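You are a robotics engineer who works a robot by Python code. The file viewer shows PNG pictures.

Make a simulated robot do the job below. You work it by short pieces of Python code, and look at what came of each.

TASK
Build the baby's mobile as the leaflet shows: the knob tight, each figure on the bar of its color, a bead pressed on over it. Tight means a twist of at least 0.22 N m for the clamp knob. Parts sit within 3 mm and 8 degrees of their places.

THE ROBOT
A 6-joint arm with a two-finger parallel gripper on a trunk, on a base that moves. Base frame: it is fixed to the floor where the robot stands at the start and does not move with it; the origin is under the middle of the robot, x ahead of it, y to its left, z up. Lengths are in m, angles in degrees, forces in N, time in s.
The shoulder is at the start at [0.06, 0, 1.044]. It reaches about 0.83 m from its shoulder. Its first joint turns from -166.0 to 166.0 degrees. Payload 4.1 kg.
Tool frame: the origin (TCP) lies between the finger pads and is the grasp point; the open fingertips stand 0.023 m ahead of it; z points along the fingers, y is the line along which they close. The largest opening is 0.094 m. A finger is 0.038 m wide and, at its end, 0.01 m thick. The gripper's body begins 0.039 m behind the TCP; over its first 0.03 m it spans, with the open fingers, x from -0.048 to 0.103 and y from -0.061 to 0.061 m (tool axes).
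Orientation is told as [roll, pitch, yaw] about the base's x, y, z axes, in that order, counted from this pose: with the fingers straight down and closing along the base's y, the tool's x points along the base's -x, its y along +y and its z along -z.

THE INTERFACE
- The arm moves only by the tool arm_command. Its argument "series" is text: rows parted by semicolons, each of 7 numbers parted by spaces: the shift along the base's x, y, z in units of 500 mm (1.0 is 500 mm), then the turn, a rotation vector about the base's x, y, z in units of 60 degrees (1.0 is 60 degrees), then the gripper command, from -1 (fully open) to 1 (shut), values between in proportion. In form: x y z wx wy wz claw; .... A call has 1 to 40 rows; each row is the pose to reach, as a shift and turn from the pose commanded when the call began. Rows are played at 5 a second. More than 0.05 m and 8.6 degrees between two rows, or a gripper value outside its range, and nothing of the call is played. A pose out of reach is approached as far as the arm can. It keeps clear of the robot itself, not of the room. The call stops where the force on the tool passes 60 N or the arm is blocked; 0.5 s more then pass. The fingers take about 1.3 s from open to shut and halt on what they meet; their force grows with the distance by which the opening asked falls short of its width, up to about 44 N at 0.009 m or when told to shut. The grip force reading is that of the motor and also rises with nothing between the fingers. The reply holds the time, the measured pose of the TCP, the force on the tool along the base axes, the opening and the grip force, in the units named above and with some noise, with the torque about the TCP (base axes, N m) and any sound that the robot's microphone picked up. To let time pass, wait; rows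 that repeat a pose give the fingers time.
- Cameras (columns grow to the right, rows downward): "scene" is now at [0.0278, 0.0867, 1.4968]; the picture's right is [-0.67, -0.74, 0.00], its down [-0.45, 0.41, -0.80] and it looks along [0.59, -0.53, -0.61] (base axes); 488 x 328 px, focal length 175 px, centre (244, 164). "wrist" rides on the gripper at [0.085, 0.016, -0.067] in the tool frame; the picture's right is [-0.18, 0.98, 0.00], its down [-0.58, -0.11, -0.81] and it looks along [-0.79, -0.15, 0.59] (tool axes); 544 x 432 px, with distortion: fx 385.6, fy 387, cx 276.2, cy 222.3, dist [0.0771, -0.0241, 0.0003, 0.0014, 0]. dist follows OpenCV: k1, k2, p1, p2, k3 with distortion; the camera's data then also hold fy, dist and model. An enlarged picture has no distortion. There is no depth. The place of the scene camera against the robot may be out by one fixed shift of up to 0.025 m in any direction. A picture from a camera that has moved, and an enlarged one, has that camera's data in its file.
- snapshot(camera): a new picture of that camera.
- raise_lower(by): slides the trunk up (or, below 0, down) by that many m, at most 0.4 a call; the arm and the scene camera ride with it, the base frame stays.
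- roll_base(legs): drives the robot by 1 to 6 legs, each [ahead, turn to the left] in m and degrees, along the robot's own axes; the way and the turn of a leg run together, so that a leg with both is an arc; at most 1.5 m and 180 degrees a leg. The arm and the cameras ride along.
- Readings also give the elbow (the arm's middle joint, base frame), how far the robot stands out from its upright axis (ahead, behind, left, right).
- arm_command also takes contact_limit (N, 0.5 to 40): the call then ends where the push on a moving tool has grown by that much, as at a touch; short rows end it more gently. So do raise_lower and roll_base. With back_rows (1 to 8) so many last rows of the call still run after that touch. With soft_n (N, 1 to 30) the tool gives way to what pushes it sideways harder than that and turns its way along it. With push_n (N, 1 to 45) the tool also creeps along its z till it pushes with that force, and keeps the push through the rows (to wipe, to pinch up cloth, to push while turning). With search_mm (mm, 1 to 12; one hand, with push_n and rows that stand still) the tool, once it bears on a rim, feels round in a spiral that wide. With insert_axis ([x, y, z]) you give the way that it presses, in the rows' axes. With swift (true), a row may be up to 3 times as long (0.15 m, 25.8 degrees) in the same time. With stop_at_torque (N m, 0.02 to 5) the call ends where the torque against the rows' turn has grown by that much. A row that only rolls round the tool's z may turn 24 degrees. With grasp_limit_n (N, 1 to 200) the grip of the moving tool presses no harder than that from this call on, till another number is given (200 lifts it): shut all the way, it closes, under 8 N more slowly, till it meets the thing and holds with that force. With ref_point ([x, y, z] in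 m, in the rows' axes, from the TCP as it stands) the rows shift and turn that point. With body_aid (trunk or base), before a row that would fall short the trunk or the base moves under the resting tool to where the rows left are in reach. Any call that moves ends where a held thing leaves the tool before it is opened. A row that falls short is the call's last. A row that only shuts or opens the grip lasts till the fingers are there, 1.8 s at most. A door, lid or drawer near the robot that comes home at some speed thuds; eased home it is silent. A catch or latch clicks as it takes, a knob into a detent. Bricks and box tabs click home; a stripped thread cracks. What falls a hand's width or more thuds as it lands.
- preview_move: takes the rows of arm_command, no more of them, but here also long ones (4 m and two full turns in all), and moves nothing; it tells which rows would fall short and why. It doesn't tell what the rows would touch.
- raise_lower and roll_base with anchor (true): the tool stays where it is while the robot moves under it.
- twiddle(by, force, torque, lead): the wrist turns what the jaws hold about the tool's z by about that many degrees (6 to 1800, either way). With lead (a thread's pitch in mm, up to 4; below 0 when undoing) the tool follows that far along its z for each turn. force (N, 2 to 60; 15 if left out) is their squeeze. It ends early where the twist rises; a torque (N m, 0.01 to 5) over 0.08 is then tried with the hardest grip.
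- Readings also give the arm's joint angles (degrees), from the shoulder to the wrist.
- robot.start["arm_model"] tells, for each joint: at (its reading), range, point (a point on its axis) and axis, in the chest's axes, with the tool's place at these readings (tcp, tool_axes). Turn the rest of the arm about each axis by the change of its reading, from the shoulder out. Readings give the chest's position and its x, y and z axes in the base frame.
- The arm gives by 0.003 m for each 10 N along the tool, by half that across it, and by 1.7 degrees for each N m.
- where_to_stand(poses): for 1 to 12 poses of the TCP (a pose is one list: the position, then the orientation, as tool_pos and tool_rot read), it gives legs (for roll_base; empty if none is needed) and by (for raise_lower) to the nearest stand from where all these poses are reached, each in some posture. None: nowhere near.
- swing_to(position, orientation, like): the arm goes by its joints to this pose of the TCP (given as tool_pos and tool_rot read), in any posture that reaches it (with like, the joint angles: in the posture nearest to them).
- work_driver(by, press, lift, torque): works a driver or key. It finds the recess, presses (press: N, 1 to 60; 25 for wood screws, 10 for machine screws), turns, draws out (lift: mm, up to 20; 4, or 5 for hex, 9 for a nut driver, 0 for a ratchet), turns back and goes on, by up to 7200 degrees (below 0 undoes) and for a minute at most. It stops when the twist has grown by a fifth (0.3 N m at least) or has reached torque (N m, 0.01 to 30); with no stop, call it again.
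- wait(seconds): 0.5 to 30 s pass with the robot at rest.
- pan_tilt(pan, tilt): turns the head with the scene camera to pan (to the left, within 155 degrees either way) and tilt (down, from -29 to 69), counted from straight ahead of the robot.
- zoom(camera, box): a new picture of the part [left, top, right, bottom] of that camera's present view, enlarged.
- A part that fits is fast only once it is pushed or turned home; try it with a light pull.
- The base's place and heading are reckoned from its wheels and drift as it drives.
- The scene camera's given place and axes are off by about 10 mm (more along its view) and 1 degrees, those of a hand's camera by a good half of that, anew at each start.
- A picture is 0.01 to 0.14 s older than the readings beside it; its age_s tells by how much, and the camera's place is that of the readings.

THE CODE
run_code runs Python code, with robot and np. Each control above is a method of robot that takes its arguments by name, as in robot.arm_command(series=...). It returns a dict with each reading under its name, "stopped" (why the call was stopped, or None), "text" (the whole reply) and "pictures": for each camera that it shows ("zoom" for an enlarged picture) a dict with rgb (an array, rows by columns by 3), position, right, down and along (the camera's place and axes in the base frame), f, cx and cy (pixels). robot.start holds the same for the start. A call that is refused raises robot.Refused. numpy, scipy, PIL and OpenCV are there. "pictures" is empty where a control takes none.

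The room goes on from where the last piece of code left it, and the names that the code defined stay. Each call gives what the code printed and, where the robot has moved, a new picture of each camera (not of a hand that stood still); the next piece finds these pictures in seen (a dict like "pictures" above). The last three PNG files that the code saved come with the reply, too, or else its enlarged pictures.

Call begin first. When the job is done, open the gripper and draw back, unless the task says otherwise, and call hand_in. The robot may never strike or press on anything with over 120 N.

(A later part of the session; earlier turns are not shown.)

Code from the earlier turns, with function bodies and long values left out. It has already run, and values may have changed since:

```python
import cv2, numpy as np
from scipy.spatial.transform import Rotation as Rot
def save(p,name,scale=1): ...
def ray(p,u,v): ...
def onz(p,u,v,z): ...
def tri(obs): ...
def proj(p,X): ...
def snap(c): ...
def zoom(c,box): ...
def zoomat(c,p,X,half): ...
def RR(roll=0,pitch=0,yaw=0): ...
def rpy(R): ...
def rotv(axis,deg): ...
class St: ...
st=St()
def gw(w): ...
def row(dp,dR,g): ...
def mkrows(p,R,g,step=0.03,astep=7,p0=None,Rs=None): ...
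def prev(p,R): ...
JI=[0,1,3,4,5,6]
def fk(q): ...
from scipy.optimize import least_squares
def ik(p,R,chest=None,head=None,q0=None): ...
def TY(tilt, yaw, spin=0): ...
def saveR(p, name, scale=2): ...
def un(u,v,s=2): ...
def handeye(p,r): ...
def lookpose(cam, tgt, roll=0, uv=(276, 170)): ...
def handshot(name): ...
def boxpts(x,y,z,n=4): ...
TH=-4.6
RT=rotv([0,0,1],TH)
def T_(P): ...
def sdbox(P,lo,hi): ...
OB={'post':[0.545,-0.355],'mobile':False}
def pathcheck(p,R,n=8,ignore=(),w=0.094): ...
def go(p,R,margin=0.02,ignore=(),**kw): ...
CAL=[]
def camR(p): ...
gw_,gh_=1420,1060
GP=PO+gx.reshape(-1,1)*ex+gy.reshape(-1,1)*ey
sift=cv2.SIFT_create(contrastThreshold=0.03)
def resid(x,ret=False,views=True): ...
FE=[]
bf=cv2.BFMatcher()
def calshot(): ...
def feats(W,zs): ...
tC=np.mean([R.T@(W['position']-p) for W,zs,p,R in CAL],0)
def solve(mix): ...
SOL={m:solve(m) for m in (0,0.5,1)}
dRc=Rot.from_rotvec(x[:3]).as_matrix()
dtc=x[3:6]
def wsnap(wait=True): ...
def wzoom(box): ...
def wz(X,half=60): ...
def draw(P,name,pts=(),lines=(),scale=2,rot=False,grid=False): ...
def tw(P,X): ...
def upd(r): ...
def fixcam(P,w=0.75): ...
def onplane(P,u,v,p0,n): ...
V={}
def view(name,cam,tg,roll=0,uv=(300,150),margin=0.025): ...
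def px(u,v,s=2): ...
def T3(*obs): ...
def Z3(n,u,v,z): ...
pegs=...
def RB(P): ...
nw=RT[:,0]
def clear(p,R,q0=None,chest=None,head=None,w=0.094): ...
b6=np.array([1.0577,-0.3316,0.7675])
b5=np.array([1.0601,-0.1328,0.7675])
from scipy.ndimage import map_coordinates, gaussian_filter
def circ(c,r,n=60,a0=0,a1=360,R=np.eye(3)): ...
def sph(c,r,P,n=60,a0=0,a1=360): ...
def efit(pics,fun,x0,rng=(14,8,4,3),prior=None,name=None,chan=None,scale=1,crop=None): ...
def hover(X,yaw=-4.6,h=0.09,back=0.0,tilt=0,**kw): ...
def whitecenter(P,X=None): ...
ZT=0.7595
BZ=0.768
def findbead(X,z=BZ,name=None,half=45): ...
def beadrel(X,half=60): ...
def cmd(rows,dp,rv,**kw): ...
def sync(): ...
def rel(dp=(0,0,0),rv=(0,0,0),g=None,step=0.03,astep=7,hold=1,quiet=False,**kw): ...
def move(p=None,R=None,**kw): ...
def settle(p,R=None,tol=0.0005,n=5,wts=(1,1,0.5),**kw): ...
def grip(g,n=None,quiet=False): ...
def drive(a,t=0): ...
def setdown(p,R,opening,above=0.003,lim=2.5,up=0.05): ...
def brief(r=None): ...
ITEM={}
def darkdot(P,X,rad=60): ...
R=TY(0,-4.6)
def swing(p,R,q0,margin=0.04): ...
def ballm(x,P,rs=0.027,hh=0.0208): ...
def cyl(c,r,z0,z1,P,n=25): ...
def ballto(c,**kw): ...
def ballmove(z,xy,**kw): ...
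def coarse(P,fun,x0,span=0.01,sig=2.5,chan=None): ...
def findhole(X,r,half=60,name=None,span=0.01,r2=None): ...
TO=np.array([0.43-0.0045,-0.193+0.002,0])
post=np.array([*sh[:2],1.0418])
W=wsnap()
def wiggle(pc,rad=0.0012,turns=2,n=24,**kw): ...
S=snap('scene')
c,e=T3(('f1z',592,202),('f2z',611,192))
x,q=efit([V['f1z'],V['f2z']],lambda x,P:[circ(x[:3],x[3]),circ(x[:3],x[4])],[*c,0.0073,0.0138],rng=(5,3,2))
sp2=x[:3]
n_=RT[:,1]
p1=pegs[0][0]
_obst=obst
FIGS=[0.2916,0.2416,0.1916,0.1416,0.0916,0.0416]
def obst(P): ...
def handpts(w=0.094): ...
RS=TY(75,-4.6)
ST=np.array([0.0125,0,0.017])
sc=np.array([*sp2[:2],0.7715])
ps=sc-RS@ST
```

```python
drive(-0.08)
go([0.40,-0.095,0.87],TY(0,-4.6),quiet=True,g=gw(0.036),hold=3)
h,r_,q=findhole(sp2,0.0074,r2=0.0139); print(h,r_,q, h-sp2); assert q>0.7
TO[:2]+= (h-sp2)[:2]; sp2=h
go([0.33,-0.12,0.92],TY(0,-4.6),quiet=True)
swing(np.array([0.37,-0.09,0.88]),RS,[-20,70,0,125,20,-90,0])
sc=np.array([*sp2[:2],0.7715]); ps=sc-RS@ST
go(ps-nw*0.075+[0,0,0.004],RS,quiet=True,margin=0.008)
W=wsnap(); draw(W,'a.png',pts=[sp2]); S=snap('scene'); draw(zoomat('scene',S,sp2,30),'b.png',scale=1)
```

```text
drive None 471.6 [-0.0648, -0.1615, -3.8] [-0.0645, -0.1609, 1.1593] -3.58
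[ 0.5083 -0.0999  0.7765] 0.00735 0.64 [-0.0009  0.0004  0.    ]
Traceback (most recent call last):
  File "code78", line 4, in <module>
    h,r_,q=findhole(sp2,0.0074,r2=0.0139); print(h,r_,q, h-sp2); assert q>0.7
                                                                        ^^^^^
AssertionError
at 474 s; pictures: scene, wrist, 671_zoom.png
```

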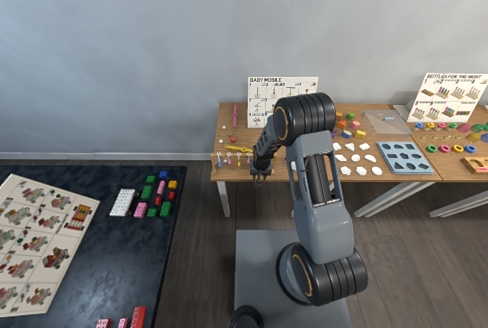

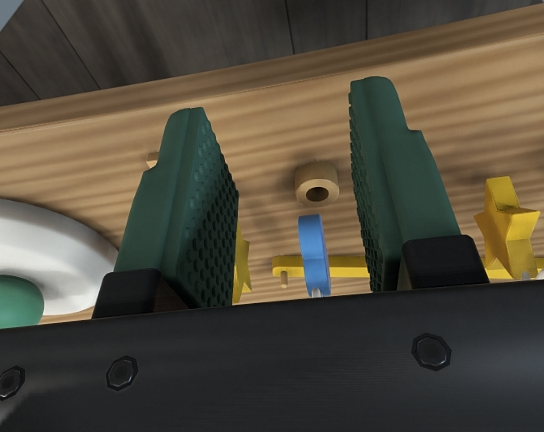

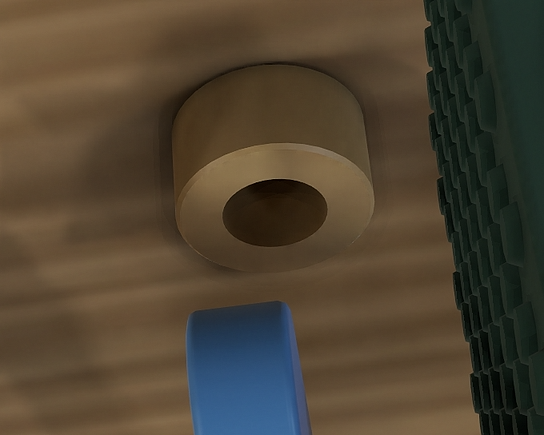

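```python
TO[:2]+= (h-sp2)[:2]; sp2=h
go([0.33,-0.12,0.92],TY(0,-4.6),quiet=True)
swing(np.array([0.37,-0.09,0.88]),RS,[-20,70,0,125,20,-90,0])
sc=np.array([*sp2[:2],0.7715]); ps=sc-RS@ST
go(ps-nw*0.075+[0,0,0.004],RS,quiet=True,margin=0.006)
W=wsnap(); draw(W,'a.png',pts=[sp2],rot=True,scale=1); S=snap('scene'); draw(zoomat('scene',S,sp2,30),'b.png',scale=1)
```

```text
p [ 0.3698 -0.0894  0.88  ] rpy [-0.9, -75.2, -3.7] F [-0.5, -0.5, 0.6] T [0.0, 0.0, 0.01] w 0.0379 g 0.0 J [-27.1, 65.4, 0.0, 133.7, 27.2, -92.1, 8.6]
at 481 s; pictures: scene, wrist, a.png, b.png
```

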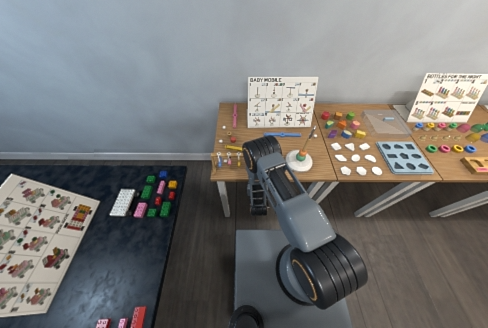

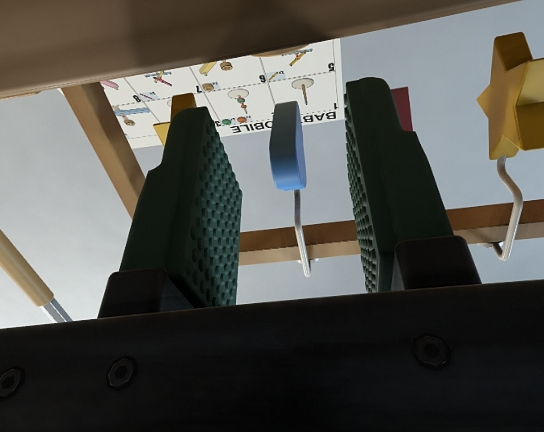

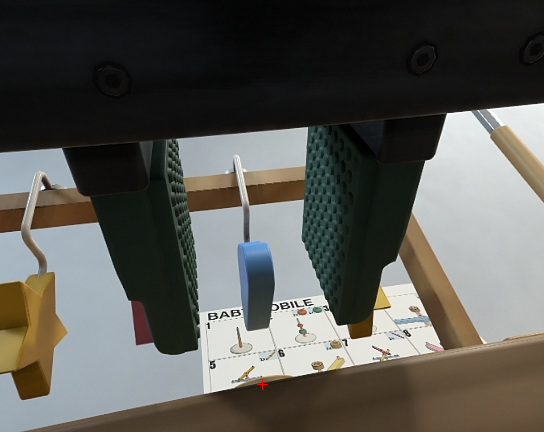

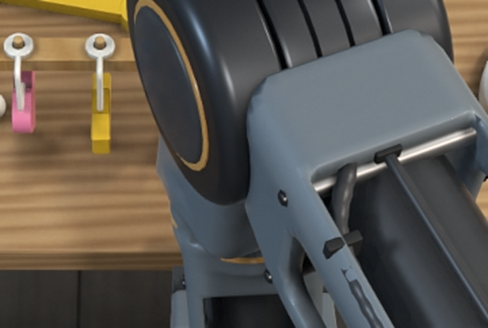

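```python
rel(g=gw(0.0328),hold=4)
r=move(ps-nw*0.025+[0,0,0.001],RS,step=0.004,contact_limit=3)
if not r['stopped']: r=move(ps,RS,step=0.002,contact_limit=3)
print(st.p-ps); W=wsnap(); draw(W,'a.png',pts=[sp2],rot=True,scale=1)
```

```text
p [ 0.4205 -0.0914  0.793 ] rpy [0.8, -74.9, -5.5] F [0.0, 0.9, 0.0] T [0.01, -0.03, -0.03] w 0.0325 g 0.1 J [-22.4, 80.3, 0.0, 113.3, 22.6, -87.4, 5.6] 
   >> mean force: [-0.03, -0.18, -0.16]
p [ 0.4703 -0.0981  0.7881] rpy [0.8, -74.9, -5.5] F [0.4, 0.0, -0.1] T [0.01, -0.01, -0.01] w 0.0325 g 0.0 J [-18.3, 80.7, 0.0, 105.1, 19.0, -80.4, 2.2] 
p [ 0.4954 -0.1001  0.787 ] rpy [0.8, -74.9, -5.5] F [0.9, 0.9, 0.5] T [0.02, -0.03, 0.0] w 0.0325 g 0.1 J [-16.9, 81.1, 0.0, 100.7, 17.9, -76.5, 0.8] 
[ 0.0003 -0.0013 -0.0009]
at 488 s; pictures: scene, wrist, a.png
```

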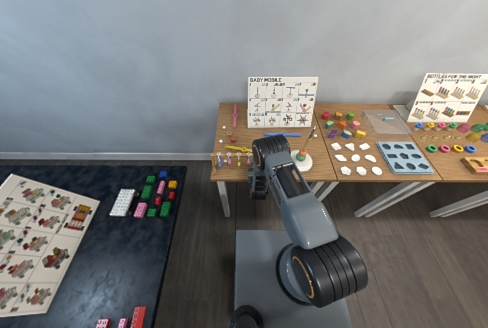

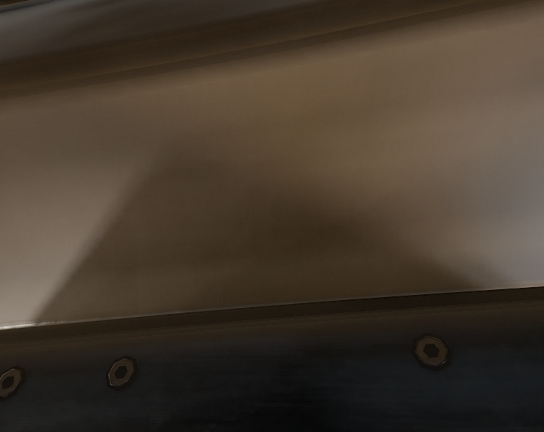

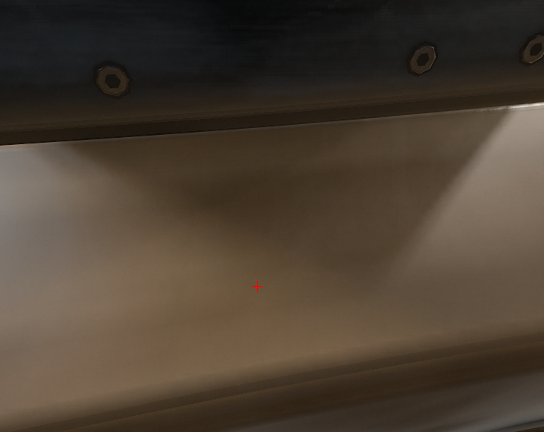

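```python
grip(1,15); ts=st.R.T@(sc-st.p); print(ts)
rel([0,0,0.002],quiet=True)
r=rel(-nw*0.085,step=0.004,contact_limit=4)
rel([0,0,0.06],quiet=True)
W=wsnap(); draw(W,'a.png',pts=[st.p+st.R@ts+[0,0,-0.012]],rot=True,scale=1)
```

```text
p [ 0.4952 -0.0994  0.7871] rpy [0.7, -74.8, -5.4] F [0.6, -0.7, -0.6] T [0.01, -0.05, 0.0] w 0.0265 g 12.2 J [-17.0, 81.1, 0.0, 100.7, 17.9, -76.5, 0.8] 
   >> mean force: [-0.25, -0.11, -0.01]
[0.0117 0.0005 0.0167]
p [ 0.409  -0.0925  0.7899] rpy [0.6, -74.9, -5.3] F [-0.3, 0.3, -0.1] T [0.01, 0.02, 0.0] w 0.0265 g 12.5 J [-22.9, 81.2, 0.0, 114.4, 23.1, -89.1, 6.5]
at 497 s; pictures: scene, wrist, a.png
```

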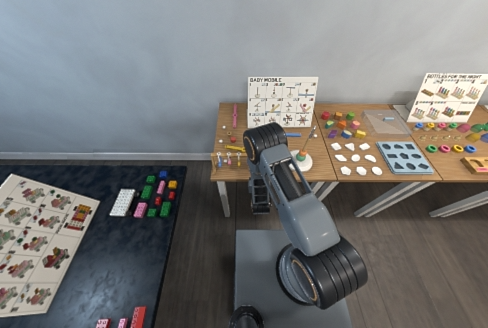

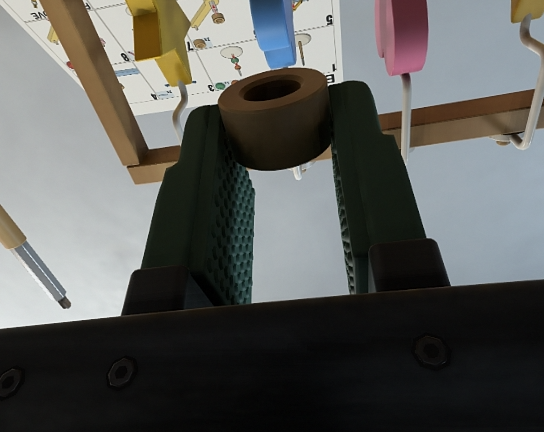

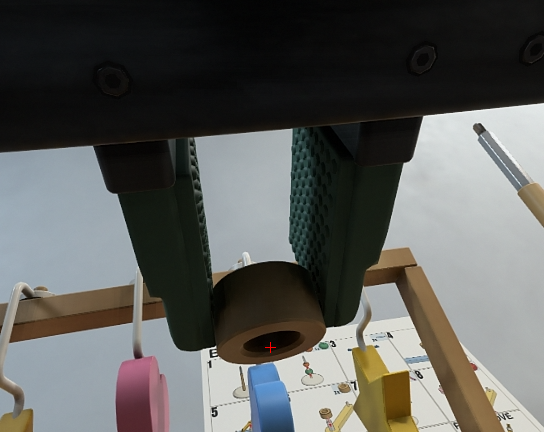

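```python
RS2=rotv([0,0,1],10)@st.R
go([0.39,-0.28,0.85],st.R,quiet=True); go([0.40,-0.476,0.84],RS2,quiet=True)
pe=np.array([0.440,-0.478,0.7715])-RS2@ts; print(clear(pe,RS2,w=0.04))
setdown(pe,RS2,0.042,up=0.0)
rel(-nw*0.04+[0,0,0.04],quiet=True,step=0.01); ITEM['sp2']=np.array([0.440,-0.478,0.7765])
go([0.36,-0.50,0.96],RS2,quiet=True)
swing(np.array([0.38,-0.48,1.0]),R,[40,30,0,110,0,35,-40])
go([0.40,-0.476,0.86],R,quiet=True); h,r_,q=findhole(ITEM['sp2'],0.0074); print(h,r_,q); ITEM['sp2']=h
```

```text
(array([ 48.1,  84.1,   0. ,  83.4, -60.6, -68.3,  11.5]), 0.0, {'table': 0.003, 'wall': 0.625, 'board': 0.352, 'plate': 0.355, 'gusset': 0.324, 'post': 0.119, 'foot': 0.052, 'rack': 0.257, 'figs': 0.282})
p [ 0.427  -0.4801  0.7873] rpy [0.7, -74.8, 4.4] F [-0.5, 0.1, 0.3] T [-0.01, -0.01, 0.02] w 0.0265 g 12.9 J [48.1, 84.2, 0.0, 83.2, -60.7, -68.3, 11.6] STOP stopped in row 8: the force on the tool changed by as much as was asked; the commanded pos
down at [ 0.427  -0.4801  0.7873] expected [ 0.4271 -0.4798  0.7871] F [-0.5, 0.1, 0.3] True
p [ 0.3798 -0.4804  0.9991] rpy [0.2, 0.1, -4.5] F [-0.1, -1.2, 0.2] T [0.02, 0.02, -0.02] w 0.0416 g 0.1 J [35.8, 39.3, 0.0, 93.3, 0.0, 47.5, -34.9] 
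[ 0.4404 -0.4785  0.7765] 0.00737 1.0
at 514 s; pictures: scene, wrist, 706_zoom.png
```

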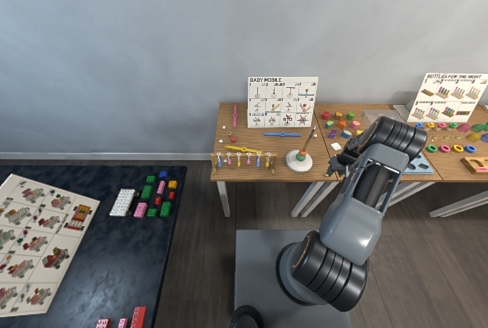

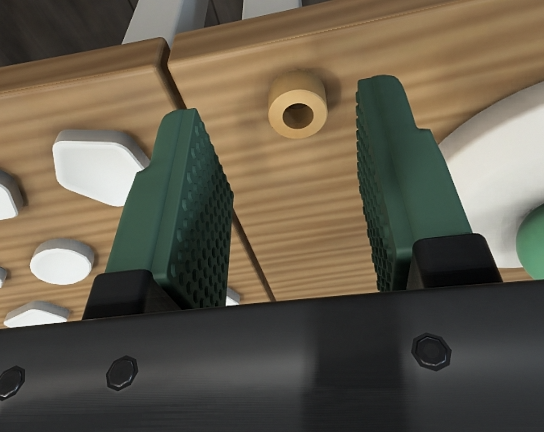

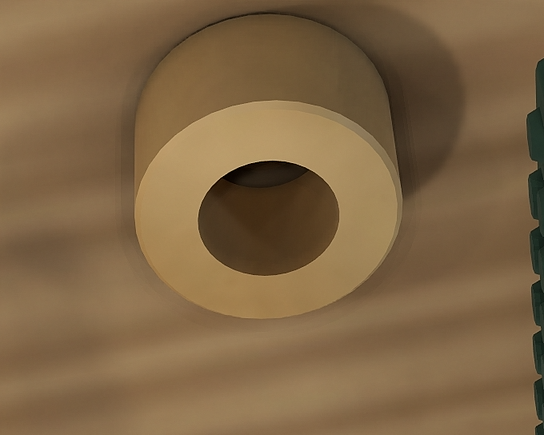

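```python
go([0.40,-0.47,1.13],R,quiet=True); go([0.45,-0.25,1.14],R,quiet=True); drive(0.24)
def rect(c,ang,l0,l1,hw,z,n=20):
    u=np.array([np.cos(ang),np.sin(ang),0]);v=np.array([-u[1],u[0],0]);c=np.array([c[0],c[1],z])
    return [c+np.linspace(l0,l1,n)[:,None]*u+s*hw*v for s in(1,-1)]
def hexa(c,ang,af,n=6):
    Vx=[np.array(c)+af/np.sqrt(3)*np.array([np.cos(ang+np.radians(30+60*k)),np.sin(ang+np.radians(30+60*k)),0]) for k in range(7)]
    return [Vx[k]+np.linspace(0.2,0.8,n)[:,None]*(Vx[k+1]-Vx[k]) for k in range(6)]
bh=np.array([0.755,-0.303,0.7715])
Rb=TY(0,86)
go([0.72,-0.3,1.1],TY(0,40),quiet=True); go(bh+[0,-0.05,0.10],Rb,quiet=True,margin=0.012)
W=wsnap(); draw(W,'a.png',pts=[bh],scale=1); B1=wz(bh,50); draw(B1,'b.png',pts=[bh],scale=1); brief()
```

```text
drive None 520.7 [0.1726, -0.1754, -3.2] [0.1704, -0.1742, 1.1585] -3.36
p [ 0.7532 -0.3531  0.8733] rpy [-0.1, -0.2, 86.0] F [0.4, -0.9, 0.2] T [-0.03, 0.0, 0.01] w 0.0416 g 0.0 J [15.3, 62.6, 0.0, 74.1, 0.3, 43.2, -104.9] 
   >> mean force: [0.01, -0.19, 0.12]
at 525 s; pictures: scene, wrist, a.png, b.png
```

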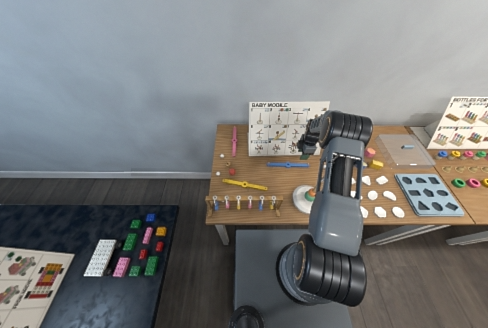

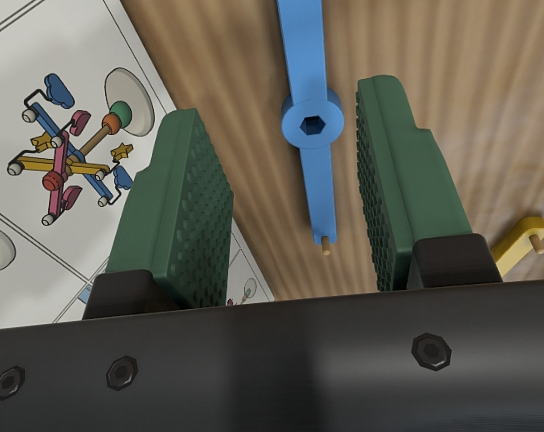

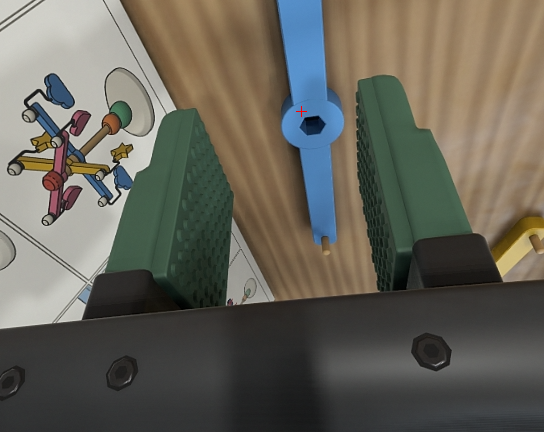

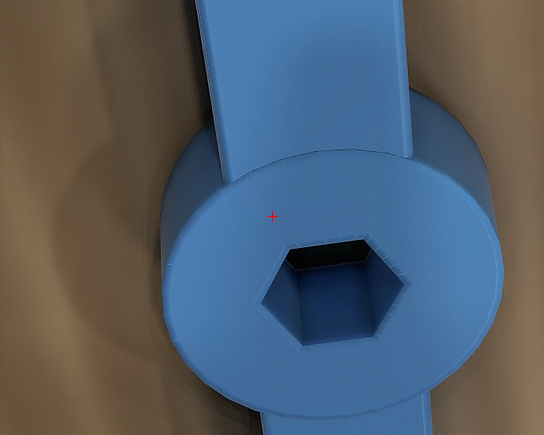

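```python
HZ=0.772
def hubm(x,P): return [circ([x[0],x[1],HZ],x[3],40)]+hexa([x[0],x[1],HZ],x[2],x[4])
def findhub(X,ang,name=None,half=55,span=0.012):
    wsnap(); P=wz(X,half)
    x=coarse(P,hubm,[X[0],X[1],np.radians(ang),HUBR,HUBAF],span)
    x,q=efit([P],hubm,x,rng=(10,6,4,3),prior=[1,1,1,1e-3,1e-3],name=name)
    return np.array([x[0],x[1],HZ]),round(float(np.degrees(x[2])),2),x[3:].round(5),q
c=onz(B1,332,292,HZ); print(c, np.linalg.norm(onz(B1,162,298,HZ)-onz(B1,503,272,HZ))/2, np.linalg.norm(onz(B1,261,302,HZ)-onz(B1,403,284,HZ))*0.866)
pg_=onz(W,326.5,249.5,0.785); print('peg',pg_,np.degrees(np.arctan2(*(pg_-c)[1::-1])),np.linalg.norm((pg_-c)[:2]))
HUBR=0.017;HUBAF=0.0125
bh,ang,dims,q=findhub(c,87,'a.png'); print(bh,ang,dims,q); HUBR,HUBAF=dims
```

```text
[ 0.751  -0.2927  0.772 ] 0.016968822990642715 0.012322733188177695
peg [ 0.7603 -0.1862  0.785 ] 84.98956147012728 0.1068937760112959
[ 0.7511 -0.2926  0.772 ] 84.74 [0.0171 0.0124] 1.0
at 526 s; pictures: scene, wrist, a.png
```

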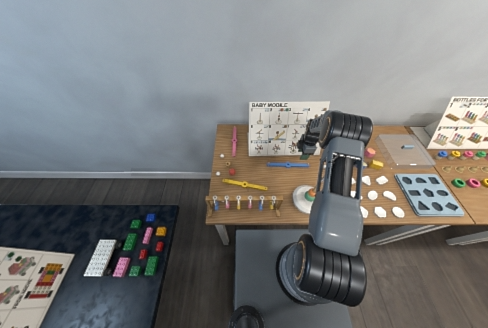

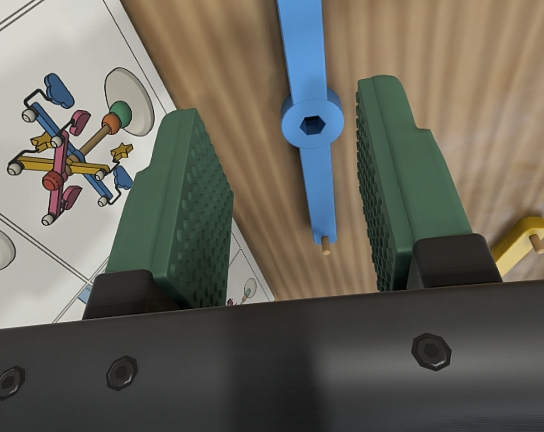

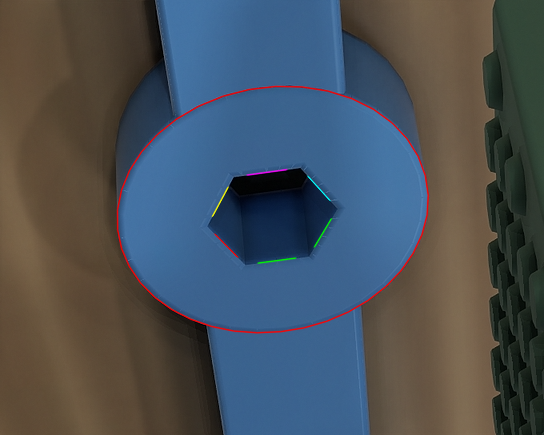

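```python
Rb=TY(0,ang); GZ=0.7848
go([*bh[:2],0.83],Rb,quiet=True,g=gw(0.048),hold=3,margin=0.015); move([*bh[:2],GZ],Rb,quiet=True,step=0.01); print(settle([*bh[:2],GZ],Rb))
grip(1,20); rel([0,0,0.025],quiet=True,step=0.01)
tgt=np.array([0.662,-0.298,GZ]); go(tgt+[0,0,0.025],Rb,quiet=True,margin=0.015,step=0.015)
setdown(tgt,Rb,0.048,up=0.07)
ITEM['blue']=(np.array([*tgt[:2],HZ]),ang)
go([0.70,-0.3,1.13],Rb,quiet=True); go([0.62,-0.2,1.2],TY(0,-4),quiet=True,g=-1)
go([0.50,-0.3,1.13],TY(0,-4),quiet=True)
W=wsnap(); P=wz(post,45); f=lambda x,P:[circ([x[0],x[1],1.0418],0.003)]; x,q=efit([P],f,coarse(P,f,post[:2]),rng=(5,3),name='a.png'); print(x,q)
```

```text
[-0.17 -0.07 -0.58]
p [ 0.7515 -0.2923  0.7853] rpy [-0.1, 0.3, 84.6] F [0.3, -0.4, 0.1] T [0.01, 0.0, -0.03] w 0.0338 g 17.3 J [9.0, 72.9, 0.0, 71.8, -0.4, 35.2, -96.7] 
   >> mean force: [-0.1, -0.16, 0.16]
p [ 0.6629 -0.298   0.7853] rpy [0.0, 0.1, 84.7] F [-0.7, -0.5, 0.3] T [0.02, 0.02, 0.02] w 0.0338 g 17.0 J [12.2, 63.7, 0.0, 95.7, -0.6, 20.5, -99.6] STOP stopped in row 7: the force on the tool changed by as much as was asked; the commanded pos
down at [ 0.6629 -0.298   0.7853] expected [ 0.662  -0.298   0.7848] F [-0.7, -0.5, 0.3] True
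[ 0.5297 -0.344 ] 0.72
at 549 s; pictures: scene, wrist, a.png
```

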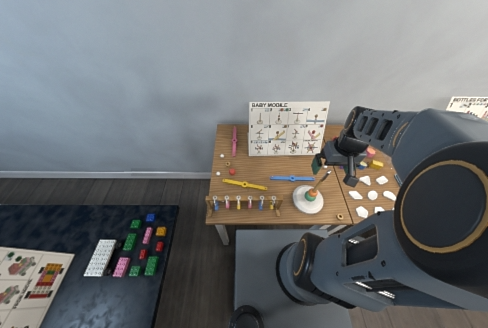

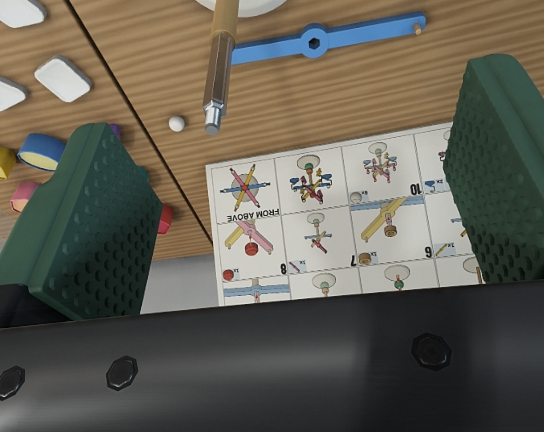

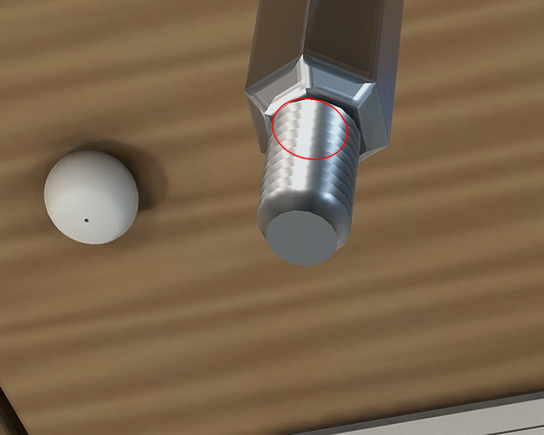

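```python
def tipfit(P,X,span=0.01,z=1.0418,r=0.003,name=None):
    g=np.log(P['rgb'].astype(float)+20); gm=np.sqrt(sum(gaussian_filter(g[...,k],1.5,order=(0,1))**2+gaussian_filter(g[...,k],1.5,order=(1,0))**2 for k in range(3)))
    C0=circ([0,0,z],r,32); I0=np.vstack([circ([0,0,z],r*k,16) for k in(0.25,0.5,0.75)]); best=(-9,); H,Wd=gm.shape
    for dx in np.arange(-span,span,0.0002):
        dys=np.arange(-span,span,0.0002); off=np.c_[np.full(len(dys),X[0]+dx),X[1]+dys,0*dys]
        def smp(C):
            uv=proj(P,(C[None]+off[:,None]).reshape(-1,3)).round().astype(int); return np.sqrt(gm[uv[:,1].clip(0,H-1),uv[:,0].clip(0,Wd-1)]).reshape(len(dys),-1)
        s=smp(C0).mean(1)-1.5*smp(I0).mean(1); k=s.argmax()
        if s[k]>best[0]: best=(s[k],off[k,0],off[k,1])
    x,q=efit([P],lambda x,P:[circ([x[0],x[1],z],r)],best[1:],rng=(4,3),name=name); return np.array([*x,z]),q
pn,q=tipfit(P,post,name='a.png'); print(pn,q)
b4=onz(P,87,220,0.7762); print('bead4',b4)
C=np.array(st.r['chest axes']).T; c0=np.array(st.r['chest position']); print('post in robot frame',RB(pn))
Wl=st.W
print('leaf BR',onz(Wl,206,164,0.7655),'BL side',onz(Wl,450,122,0.7655))
```

```text
[ 0.54   -0.3489  1.0418] 0.98
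bead4 [ 0.7271 -0.5021  0.7762]
post in robot frame [ 0.3791 -0.1533  1.0418]
leaf BR [ 0.8123 -0.4955  0.7655] BL side [ 0.8273 -0.137   0.7655]
at 549 s; pictures: a.png
```

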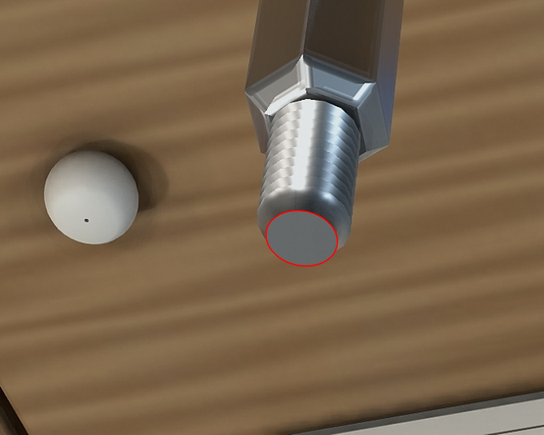

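```python
post=pn; OB['post']=post[:2]
go([0.55,-0.2,1.2],TY(0,-4),quiet=True); print(st.r['chest position'],st.r['trunk travel left (down, up)'])
drive(0.10,-0.5); robot.pan_tilt(pan=0,tilt=62); S=snap('scene'); save(S,'a.png',1)
drive(0.17)
go([0.80,-0.2,1.2],TY(0,-4),quiet=True)
```

```text
[0.1704, -0.1739, 1.1589] [-0.589, 0.001]
drive None 551.5 [0.2677, -0.1804, -3.8] [0.2681, -0.1801, 1.1592] -3.9
drive None 554.3 [0.4331, -0.1908, -3.8] [0.4338, -0.1905, 1.1591] -3.73
at 555 s; pictures: scene, wrist, a.png
```

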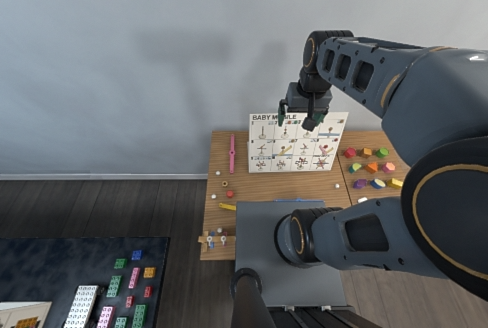

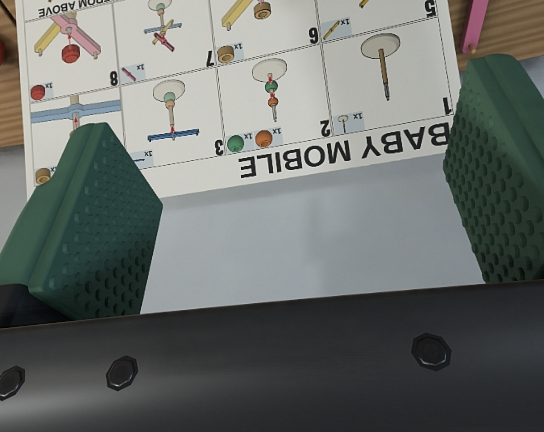

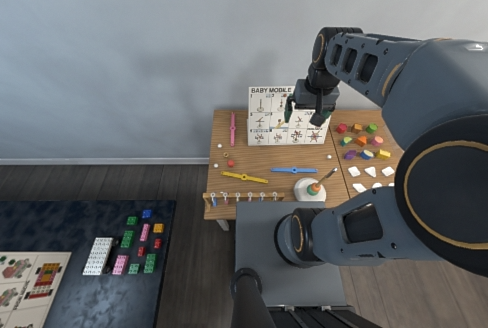

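```python
x_,P0,nL,e_=SOL[0.5]
LO0=np.array([0.8326,-0.0761,ZT]); LA0=float(np.degrees(np.arctan2(-nL[1],-nL[0]))); print(LA0)
REFP=[];REFD=[]
for i in (0,3,11,12,13):
    W,zs,p,Rr=CAL[i]; o=0.5*(np.array(W['position'])+p+Rr@tC)+camR(W)@dtc+e_[i,:3]; Rc=Rot.from_rotvec(e_[i,3:]).as_matrix()@camR(W)@dRc
    d=np.c_[FE[i][0][:,2:],np.ones(len(FE[i][0]))]@Rc.T; X=o+d*(((P0-o)@nL)/(d@nL))[:,None]
    REFP.append((X-LO0)@rotv([0,0,1],LA0)); REFD.append(FE[i][1])
REFP=np.vstack(REFP);REFD=np.vstack(REFD)
def locleaf(pics):
    Rg=rotv([0,0,1],OB['leafA']); G=((GP-LO0)@rotv([0,0,1],LA0))@Rg.T+OB['leafO']; obs=[]
    for z in pics:
        uv=proj(z,G).reshape(gh_,gw_,2).astype(np.float32); g=cv2.cvtColor(np.ascontiguousarray(z['rgb']),cv2.COLOR_RGB2GRAY)
        I=cv2.remap(g,uv[...,0],uv[...,1],cv2.INTER_LINEAR); k,d=sift.detectAndCompute(I,None)
        if not k: continue
        ms=[m for m in bf.match(d,REFD) if m.distance<200]; xy=np.array([k[m.queryIdx].pt for m in ms]); L=REFP[[m.trainIdx for m in ms]]
        if len(ms)<12: continue
        q=uv[xy[:,1].round().astype(int),xy[:,0].round().astype(int)].astype(float)
        H,inl=cv2.findHomography(np.c_[L[:,1],L[:,2]]*1000,q,cv2.RANSAC,2.0); inl=inl.ravel()>0; obs.append((z,L[inl],q[inl]))
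    f=lambda x:np.concatenate([(proj(z,L@rotv([0,0,1],x[2]).T+[x[0],x[1],ZT+x[3]])-q).ravel() for z,L,q in obs]+[[x[3]/0.0005]])
    s=least_squares(f,[*OB['leafO'][:2],OB['leafA'],0],loss='soft_l1')
    print('leaf',s.x,[len(o[1]) for o in obs],np.median(np.abs(s.fun)).round(2)); OB['leafO']=np.array([*s.x[:2],ZT]); OB['leafA']=s.x[2]
OB['leafO']=np.array([0.83,-0.078,ZT]); OB['leafA']=-2.6
go([0.78,-0.26,1.12],TY(0,-4),quiet=True); wsnap()
locleaf([wzoom([140,0,440,238])])
go([0.90,0.02,1.12],TY(0,-40),quiet=True); go([0.98,0.04,0.93],TY(0,-60),quiet=True); 
b5n,r_,q=findbead(b5,half=60); print(b5n,r_,q,b5n-b5)
P=st.W; draw(P,'a.png',scale=1,pts=[b5n],lines=[np.array([[0.664,0.34,ZT],[0.664,0,ZT]])@RT.T+[0.43,-0.193,0]+(b5n-b5)*[1,1,0]])
```

```text
-3.0996449560258736
leaf [ 0.8286 -0.0732 -1.9951 -0.0003] [558] 0.37
[ 1.0583 -0.1204  0.768 ] 0.01047 1.0 [-0.0018  0.0124  0.0005]
at 562 s; pictures: scene, wrist, a.png
```

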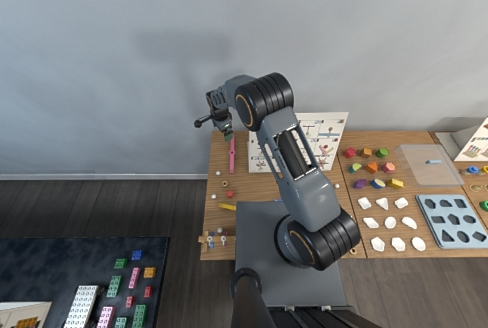

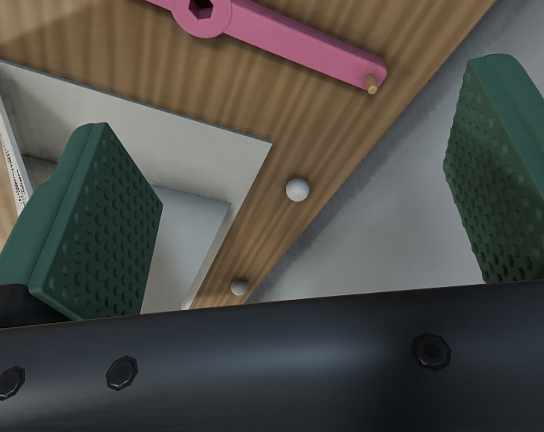

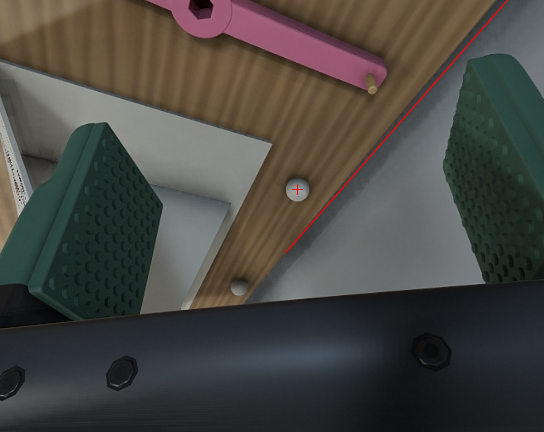

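```python
b6n,r_,q=findbead(onz(P,239,288,BZ),half=30); print(b6n,r_,q)
def rigid(A,B):
    A=np.array(A)[:,:2];B=np.array(B)[:,:2];a=A-A.mean(0);b=B-B.mean(0)
    th=np.degrees(np.arctan2((a[:,0]*b[:,1]-a[:,1]*b[:,0]).sum(),(a*b).sum())); Rz=rotv([0,0,1],th); t=np.r_[B.mean(0)-Rz[:2,:2]@A.mean(0),0]
    print('rigid',round(th,2),t,np.abs(A@Rz[:2,:2].T+t[:2]-B).max().round(4)); return th,Rz,t
def setroom(A,B):
    global TO,TH,RT,nw,O2N
    th,Rz,t=rigid(A,B); TO=Rz@np.array([0.43,-0.193,0])+t; TH=-4.6+th; RT=rotv([0,0,1],TH); nw=RT[:,0]; O2N=lambda X:Rz@np.array(X)+t
POST0=np.array([0.540,-0.3542,1.0418])
setroom([b5,b6,POST0],[b5n,b6n,post])
LHOME=(O2N(LO0),LA0+TH+4.6); print('leaflet home',LHOME,'now',OB['leafO'],OB['leafA'])
def leafgrip(O,A,depth=0.008):
    RL_=rotv([0,0,1],A); up=RL_@[0.5,0,0.866]; n=RL_@[0.866,0,-0.5]
    top=np.array(O)+RL_@[0,-0.21,0.0065]+up*0.299+n*0.0025
    return top-up*depth, TY(-30,A,-90), up
pL,RLf,upL=leafgrip(OB['leafO'],OB['leafA']); print(pL,RLf[:,2],RLf[:,1],RLf[:,0])
for s_ in (0.05,0): print(clear(pL+upL*s_,RLf,q0=[10,50,0,60,0,90,90],w=0.03))
```

```text
[ 1.0585 -0.3193  0.768 ] 0.01048 0.9
rigid 0.76 [-0.0039 -0.0017  0.    ] 0.0007
leaflet home (array([ 0.8297, -0.0668,  0.7595]), np.float64(-2.3445528458599316)) now [ 0.8286 -0.0732  0.7595] -1.9950869782281242
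[ 0.9689 -0.2882  1.0168] [-0.4997  0.0174 -0.866 ] [ 0.8655 -0.0301 -0.5   ] [0.0348 0.9994 0.    ]
(array([ 5.7, 53.9,  0. , 59.4, -3.7, 96.5, 83.1]), 0.0, {'table': 0.267, 'wall': -0.016, 'board': 0.021, 'plate': 0.262, 'gusset': 0.113, 'post': 0.133, 'foot': 0.326, 'rack': 0.2, 'figs': 0.208})
(array([ 6. , 52.3,  0. , 70.3, -3.9, 87.2, 83.5]), 0.0, {'table': 0.223, 'wall': 0.009, 'board': 0.012, 'plate': 0.218, 'gusset': 0.081, 'post': 0.133, 'foot': 0.326, 'rack': 0.2, 'figs': 0.208})
at 562 s; pictures: scene, wrist, 761_zoom.png
```

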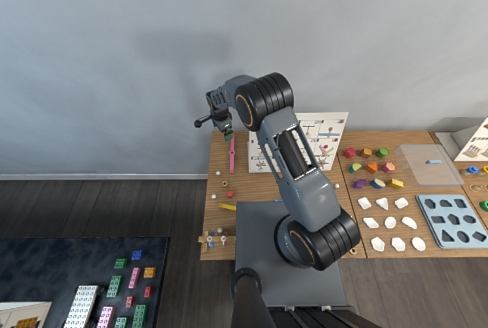

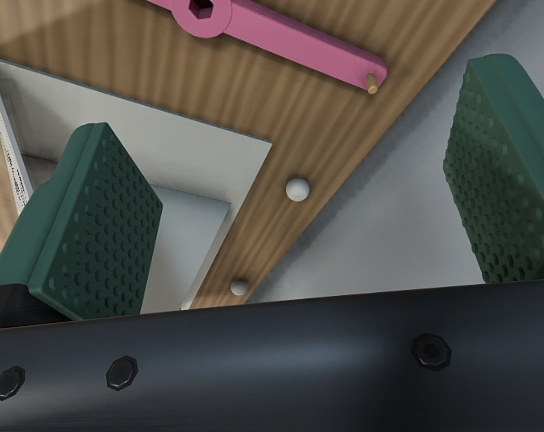

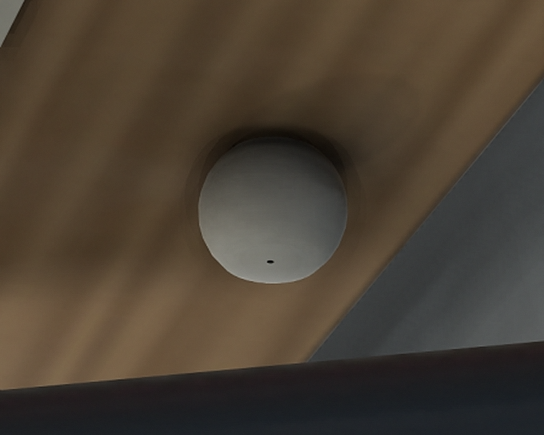

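```python
pL,RLf,upL=leafgrip(OB['leafO'],OB['leafA'],0.018)
go([0.93,0.03,1.12],TY(0,-60),quiet=True); Ra=TY(0,OB['leafA'],-90)
go(pL+[0.0,0,0.09],Ra,quiet=True,g=gw(0.06))
Rm=TY(-15,OB['leafA'],-90)
go(pL+[0.008,0,0.035],Rm,quiet=True,margin=0.01,step=0.015)
print(pathcheck(pL,RLf,w=0.06))
go(pL,RLf,margin=0.008,step=0.005,astep=2,contact_limit=3)
W=wsnap(); Lq=lambda X:np.array(X)@rotv([0,0,1],OB['leafA']).T+OB['leafO']
draw(W,'a.png',lines=[Lq([[0.1495,-0.1,0.2654],[0.1495,-0.42,0.2654]]),Lq([[0.154,-0.1,0.263],[0.154,-0.42,0.263]])],scale=1)
```

```text
({'table': 0.207, 'wall': 0.014, 'board': 0.019, 'plate': 0.202, 'gusset': 0.074, 'post': 0.133, 'foot': 0.326, 'rack': 0.2, 'figs': 0.208}, 0, array([ 6.1, 52.2,  0. , 72.1, -3.9, 85.5, 83.6]))
p [ 0.964  -0.288   1.0081] rpy [-29.9, -0.2, -92.2] F [0.6, -1.1, -0.9] T [-0.02, -0.02, 0.02] w 0.0602 g 0.0 J [6.1, 52.1, 0.0, 72.2, -3.9, 85.3, 83.8]
at 572 s; pictures: scene, wrist, a.png
```

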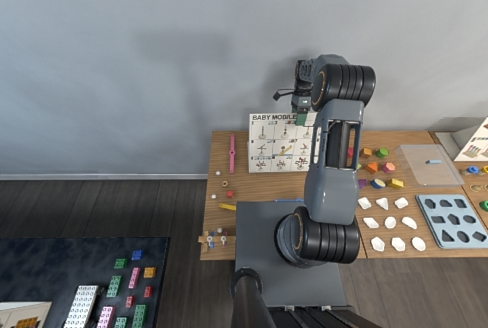

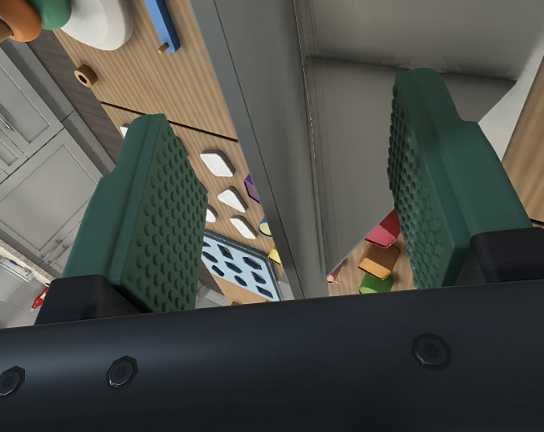

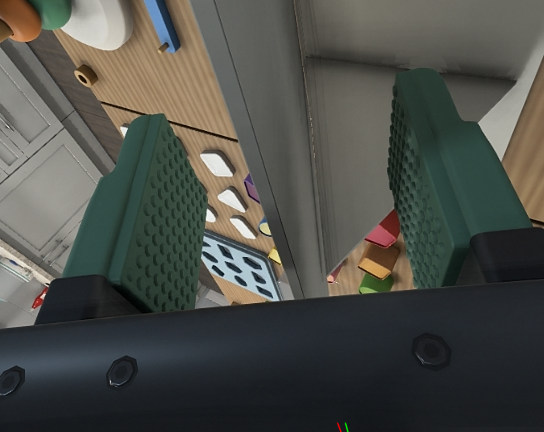

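```python
LREF=(OB['leafO'].copy(),OB['leafA'])
grip(1,30); pLg=st.p.copy()
r=rel([-0.003,0,0.007],step=0.002,hold=3)
DL=-nw*0.097+RT[:,1]*0.02
r=rel(DL,step=0.005,contact_limit=5)
S=snap('scene'); draw(zoom('scene',[215,100,375,208]),'a.png',scale=1)
```

```text
p [ 0.9638 -0.2874  1.0082] rpy [-30.0, 0.0, -92.0] F [-0.6, -0.2, 0.6] T [-0.01, -0.01, 0.03] w 0.0028 g 27.0 J [6.0, 52.2, 0.0, 72.1, -3.9, 85.5, 83.6] 
   >> mean force: [-0.21, 0.06, 0.28]
p [ 0.9603 -0.2874  1.0156] rpy [-29.7, -0.1, -92.0] F [0.1, -0.2, -3.1] T [0.01, -0.13, 0.0] w 0.0028 g 26.6 J [6.1, 50.7, 0.0, 73.4, -3.9, 85.4, 83.6] 
   >> mean force: [0.17, 0.03, -2.91]
p [ 0.8653 -0.2603  1.0138] rpy [-30.0, -0.1, -92.0] F [-0.2, -0.3, -2.0] T [0.0, -0.18, -0.04] w 0.0028 g 26.9 J [4.8, 35.6, 0.0, 101.9, -3.5, 72.3, 85.4]
at 581 s; pictures: scene, wrist, a.png
```

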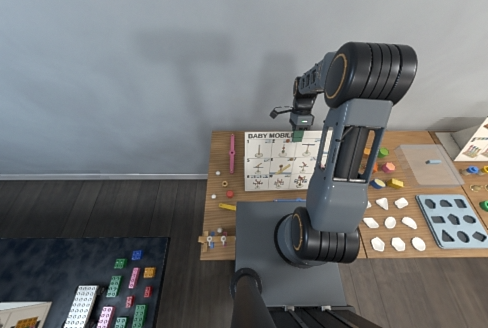

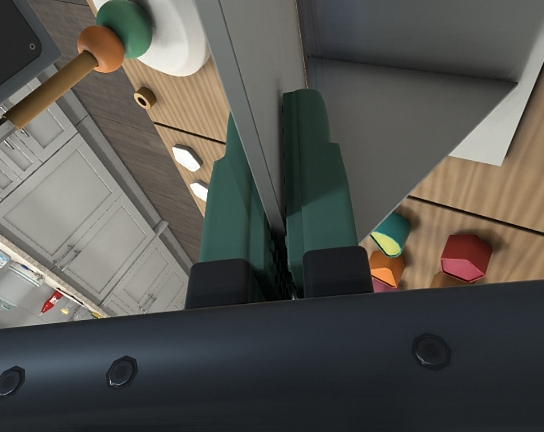

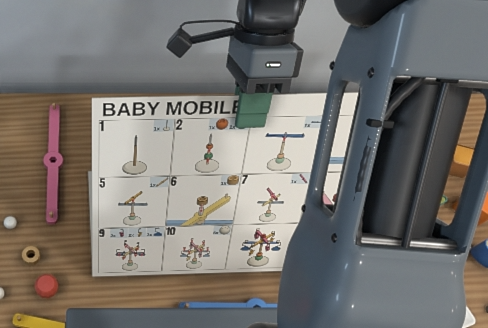

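```python
r=rel([0,0,pLg[2]-st.c[2]],step=0.001,hold=3)
rel(g=gw(0.04),hold=3,quiet=True); rel(upL*0.07,quiet=True,step=0.01)
OB['leafO']=LREF[0]+(st.p-upL*0.07-pLg)*[1,1,0]
go([0.80,-0.24,1.16],TY(0,-50),quiet=True,g=-1); go([0.76,-0.24,1.15],TY(-15,-4),quiet=True); wsnap(); locleaf([wzoom([140,0,440,238])])
for b in (b6n,b5n):
  for tilt,off in ((3,-0.006),(6,-0.006),(10,-0.003)):
    Rv=TY(tilt,TH); p=b-Rv@[off,0,0.017]
    for dz in (0,0.1,0.17,0.22):
        q,e,c=clear(p+[0,0,dz]-nw*(0.006 if dz else 0),Rv,q0=[10,60,0,60,0,60,0],w=0.035); print(b[1].round(2),tilt,dz,q[JI],e,{k:c[k] for k in('wall','board','gusset','table')})
```

```text
p [ 0.8663 -0.2622  1.0087] rpy [-29.9, 0.0, -92.0] F [0.1, -0.5, -3.0] T [0.0, -0.17, -0.01] w 0.0028 g 26.6 J [5.0, 36.5, 0.0, 101.5, -3.6, 71.8, 85.3] 
   >> mean force: [0.16, -0.19, -2.76]
leaf [ 0.7324 -0.0468 -2.1282 -0.0009] [554] 0.36
-0.32 3 0 [ 9.  77.7 60.8  0.7 38.5 -9.4] 0.0 {'wall': 0.006, 'board': 0.043, 'gusset': 0.075, 'table': 0.001}
-0.32 3 0.1 [ 9.1 62.  72.8  0.7 42.2 -9.4] 0.0 {'wall': 0.012, 'board': 0.075, 'gusset': 0.092, 'table': 0.101}
-0.32 3 0.17 [ 9.1 53.5 75.5  0.6 48.  -9.3] 0.0 {'wall': 0.012, 'board': 0.058, 'gusset': 0.117, 'table': 0.171}
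-0.32 3 0.22 [ 9.1 48.3 75.6  0.6 53.1 -9.3] 0.0 {'wall': 0.012, 'board': 0.065, 'gusset': 0.125, 'table': 0.221}
-0.32 6 0 [  9.1  76.2  64.6   1.7  33.4 -10.4] 0.0 {'wall': 0.009, 'board': 0.04, 'gusset': 0.075, 'table': -0.0}
-0.32 6 0.1 [  9.2  60.6  76.1   1.6  37.4 -10.3] 0.0 {'wall': 0.015, 'board': 0.074, 'gusset': 0.092, 'table': 0.1}
-0.32 6 0.17 [  9.2  52.   78.8   1.4  43.4 -10.1] 0.0 {'wall': 0.015, 'board': 0.053, 'gusset': 0.117, 'table': 0.17}
-0.32 6 0.22 [ 9.2 46.7 78.9  1.3 48.5 -9.9] 0.0 {'wall': 0.015, 'board': 0.06, 'gusset': 0.125, 'table': 0.22}
-0.32 10 0 [  9.3  74.8  68.1   3.5  27.2 -12.1] 0.0 {'wall': 0.01, 'board': 0.037, 'gusset': 0.074, 'table': -0.001}
-0.32 10 0.1 [  9.4  59.3  79.3   3.1  31.6 -11.7] 0.0 {'wall': 0.016, 'board': 0.075, 'gusset': 0.094, 'table': 0.099}
-0.32 10 0.17 [  9.4  50.5  82.    2.6  37.7 -11.2] 0.0 {'wall': 0.016, 'board': 0.049, 'gusset': 0.115, 'table': 0.169}
-0.32 10 0.22 [  9.4  45.1  82.1   2.4  42.9 -10.9] 0.0 {'wall': 0.016, 'board': 0.057, 'gusset': 0.122, 'table': 0.219}
-0.12 3 0 [-11.5  76.2  64.3  -1.   36.6  12.4] 0.0 {'wall': 0.019, 'board': 0.042, 'gusset': 0.02, 'table': 0.001}
-0.12 3 0.1 [-11.6  60.6  75.8  -0.9  40.7  12.5] 0.0 {'wall': 0.025, 'board': 0.069, 'gusset': 0.048, 'table': 0.101}
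-0.12 3 0.17 [-11.6  52.   78.4  -0.8  46.6  12.3] 0.0 {'wall': 0.025, 'board': 0.051, 'gusset': 0.077, 'table': 0.171}
-0.12 3 0.22 [-11.6  46.8  78.5  -0.8  51.8  12.2] 0.0 {'wall': 0.025, 'board': 0.058, 'gusset': 0.087, 'table': 0.221}
-0.12 6 0 [-11.7  74.8  67.8  -2.3  31.6  13.8] 0.0 {'wall': 0.022, 'board': 0.039, 'gusset': 0.021, 'table': -0.0}
-0.12 6 0.1 [-11.9  59.3  78.9  -2.1  36.   13.6] 0.0 {'wall': 0.028, 'board': 0.067, 'gusset': 0.051, 'table': 0.1}
-0.12 6 0.17 [-11.9  50.6  81.5  -1.8  42.1  13.3] 0.0 {'wall': 0.028, 'board': 0.046, 'gusset': 0.078, 'table': 0.17}
-0.12 6 0.22 [-11.9  45.2  81.6  -1.7  47.3  13.1] 0.0 {'wall': 0.028, 'board': 0.053, 'gusset': 0.088, 'table': 0.22}
-0.12 10 0 [-12.   73.6  71.1  -4.8  25.7  16.3] 0.0 {'wall': 0.024, 'board': 0.034, 'gusset': 0.021, 'table': -0.001}
-0.12 10 0.1 [-12.1  58.   82.   -4.2  30.3  15.7] 0.0 {'wall': 0.03, 'board': 0.068, 'gusset': 0.057, 'table': 0.099}
-0.12 10 0.17 [-12.1  49.2  84.6  -3.5  36.5  14.9] 0.0 {'wall': 0.03, 'board': 0.041, 'gusset': 0.075, 'table': 0.169}
-0.12 10 0.22 [-12.1  43.7  84.7  -3.2  41.9  14.4] 0.0 {'wall': 0.03, 'board': 0.05, 'gusset': 0.085, 'table': 0.219}
at 591 s; pictures: scene, wrist, 783_zoom.png
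```

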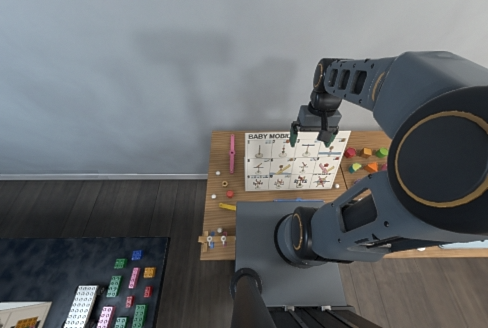

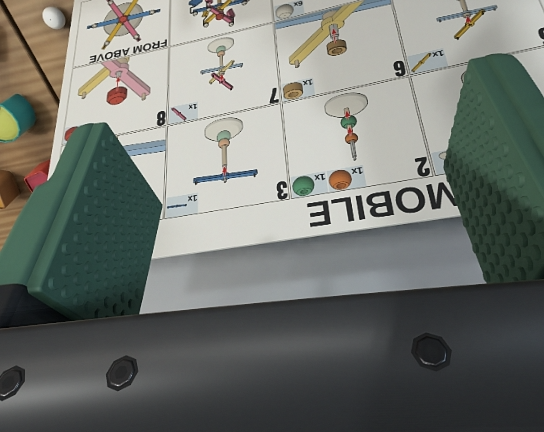

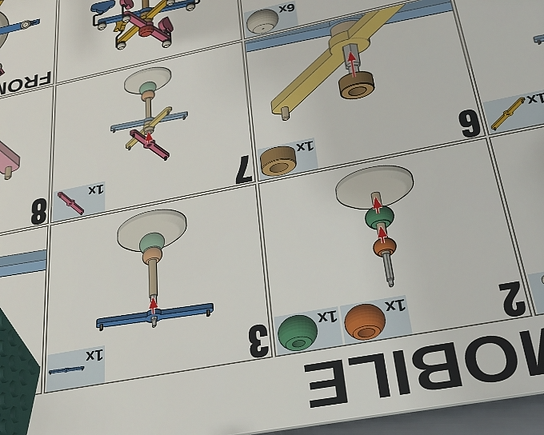

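```python
Rv=TY(4,TH); BT6=np.array([-0.008,0,0.0178]); p6=b6n-Rv@BT6
go([0.92,-0.28,1.16],Rv,quiet=True,g=gw(0.036)); go(p6-nw*0.02+[0,0,0.33],Rv,quiet=True)
go(p6-nw*0.02+[0,0,0.05],Rv,quiet=True,step=0.015)
b6n,r_,q=findbead(b6n,half=60,name='a.png'); print(b6n,r_,q); brief()
```

```text
[ 1.0584 -0.3183  0.768 ] 0.01048 1.0
p [ 1.0284 -0.3162  0.8359] rpy [-0.2, -4.1, -3.9] F [-0.1, 0.1, -0.1] T [0.0, -0.02, -0.04] w 0.0357 g 0.1 J [9.3, 65.7, 0.0, 76.0, 0.8, 34.4, -9.9] 
   >> mean force: [-0.24, 0.26, -0.06]
at 600 s; pictures: scene, wrist, a.png
```

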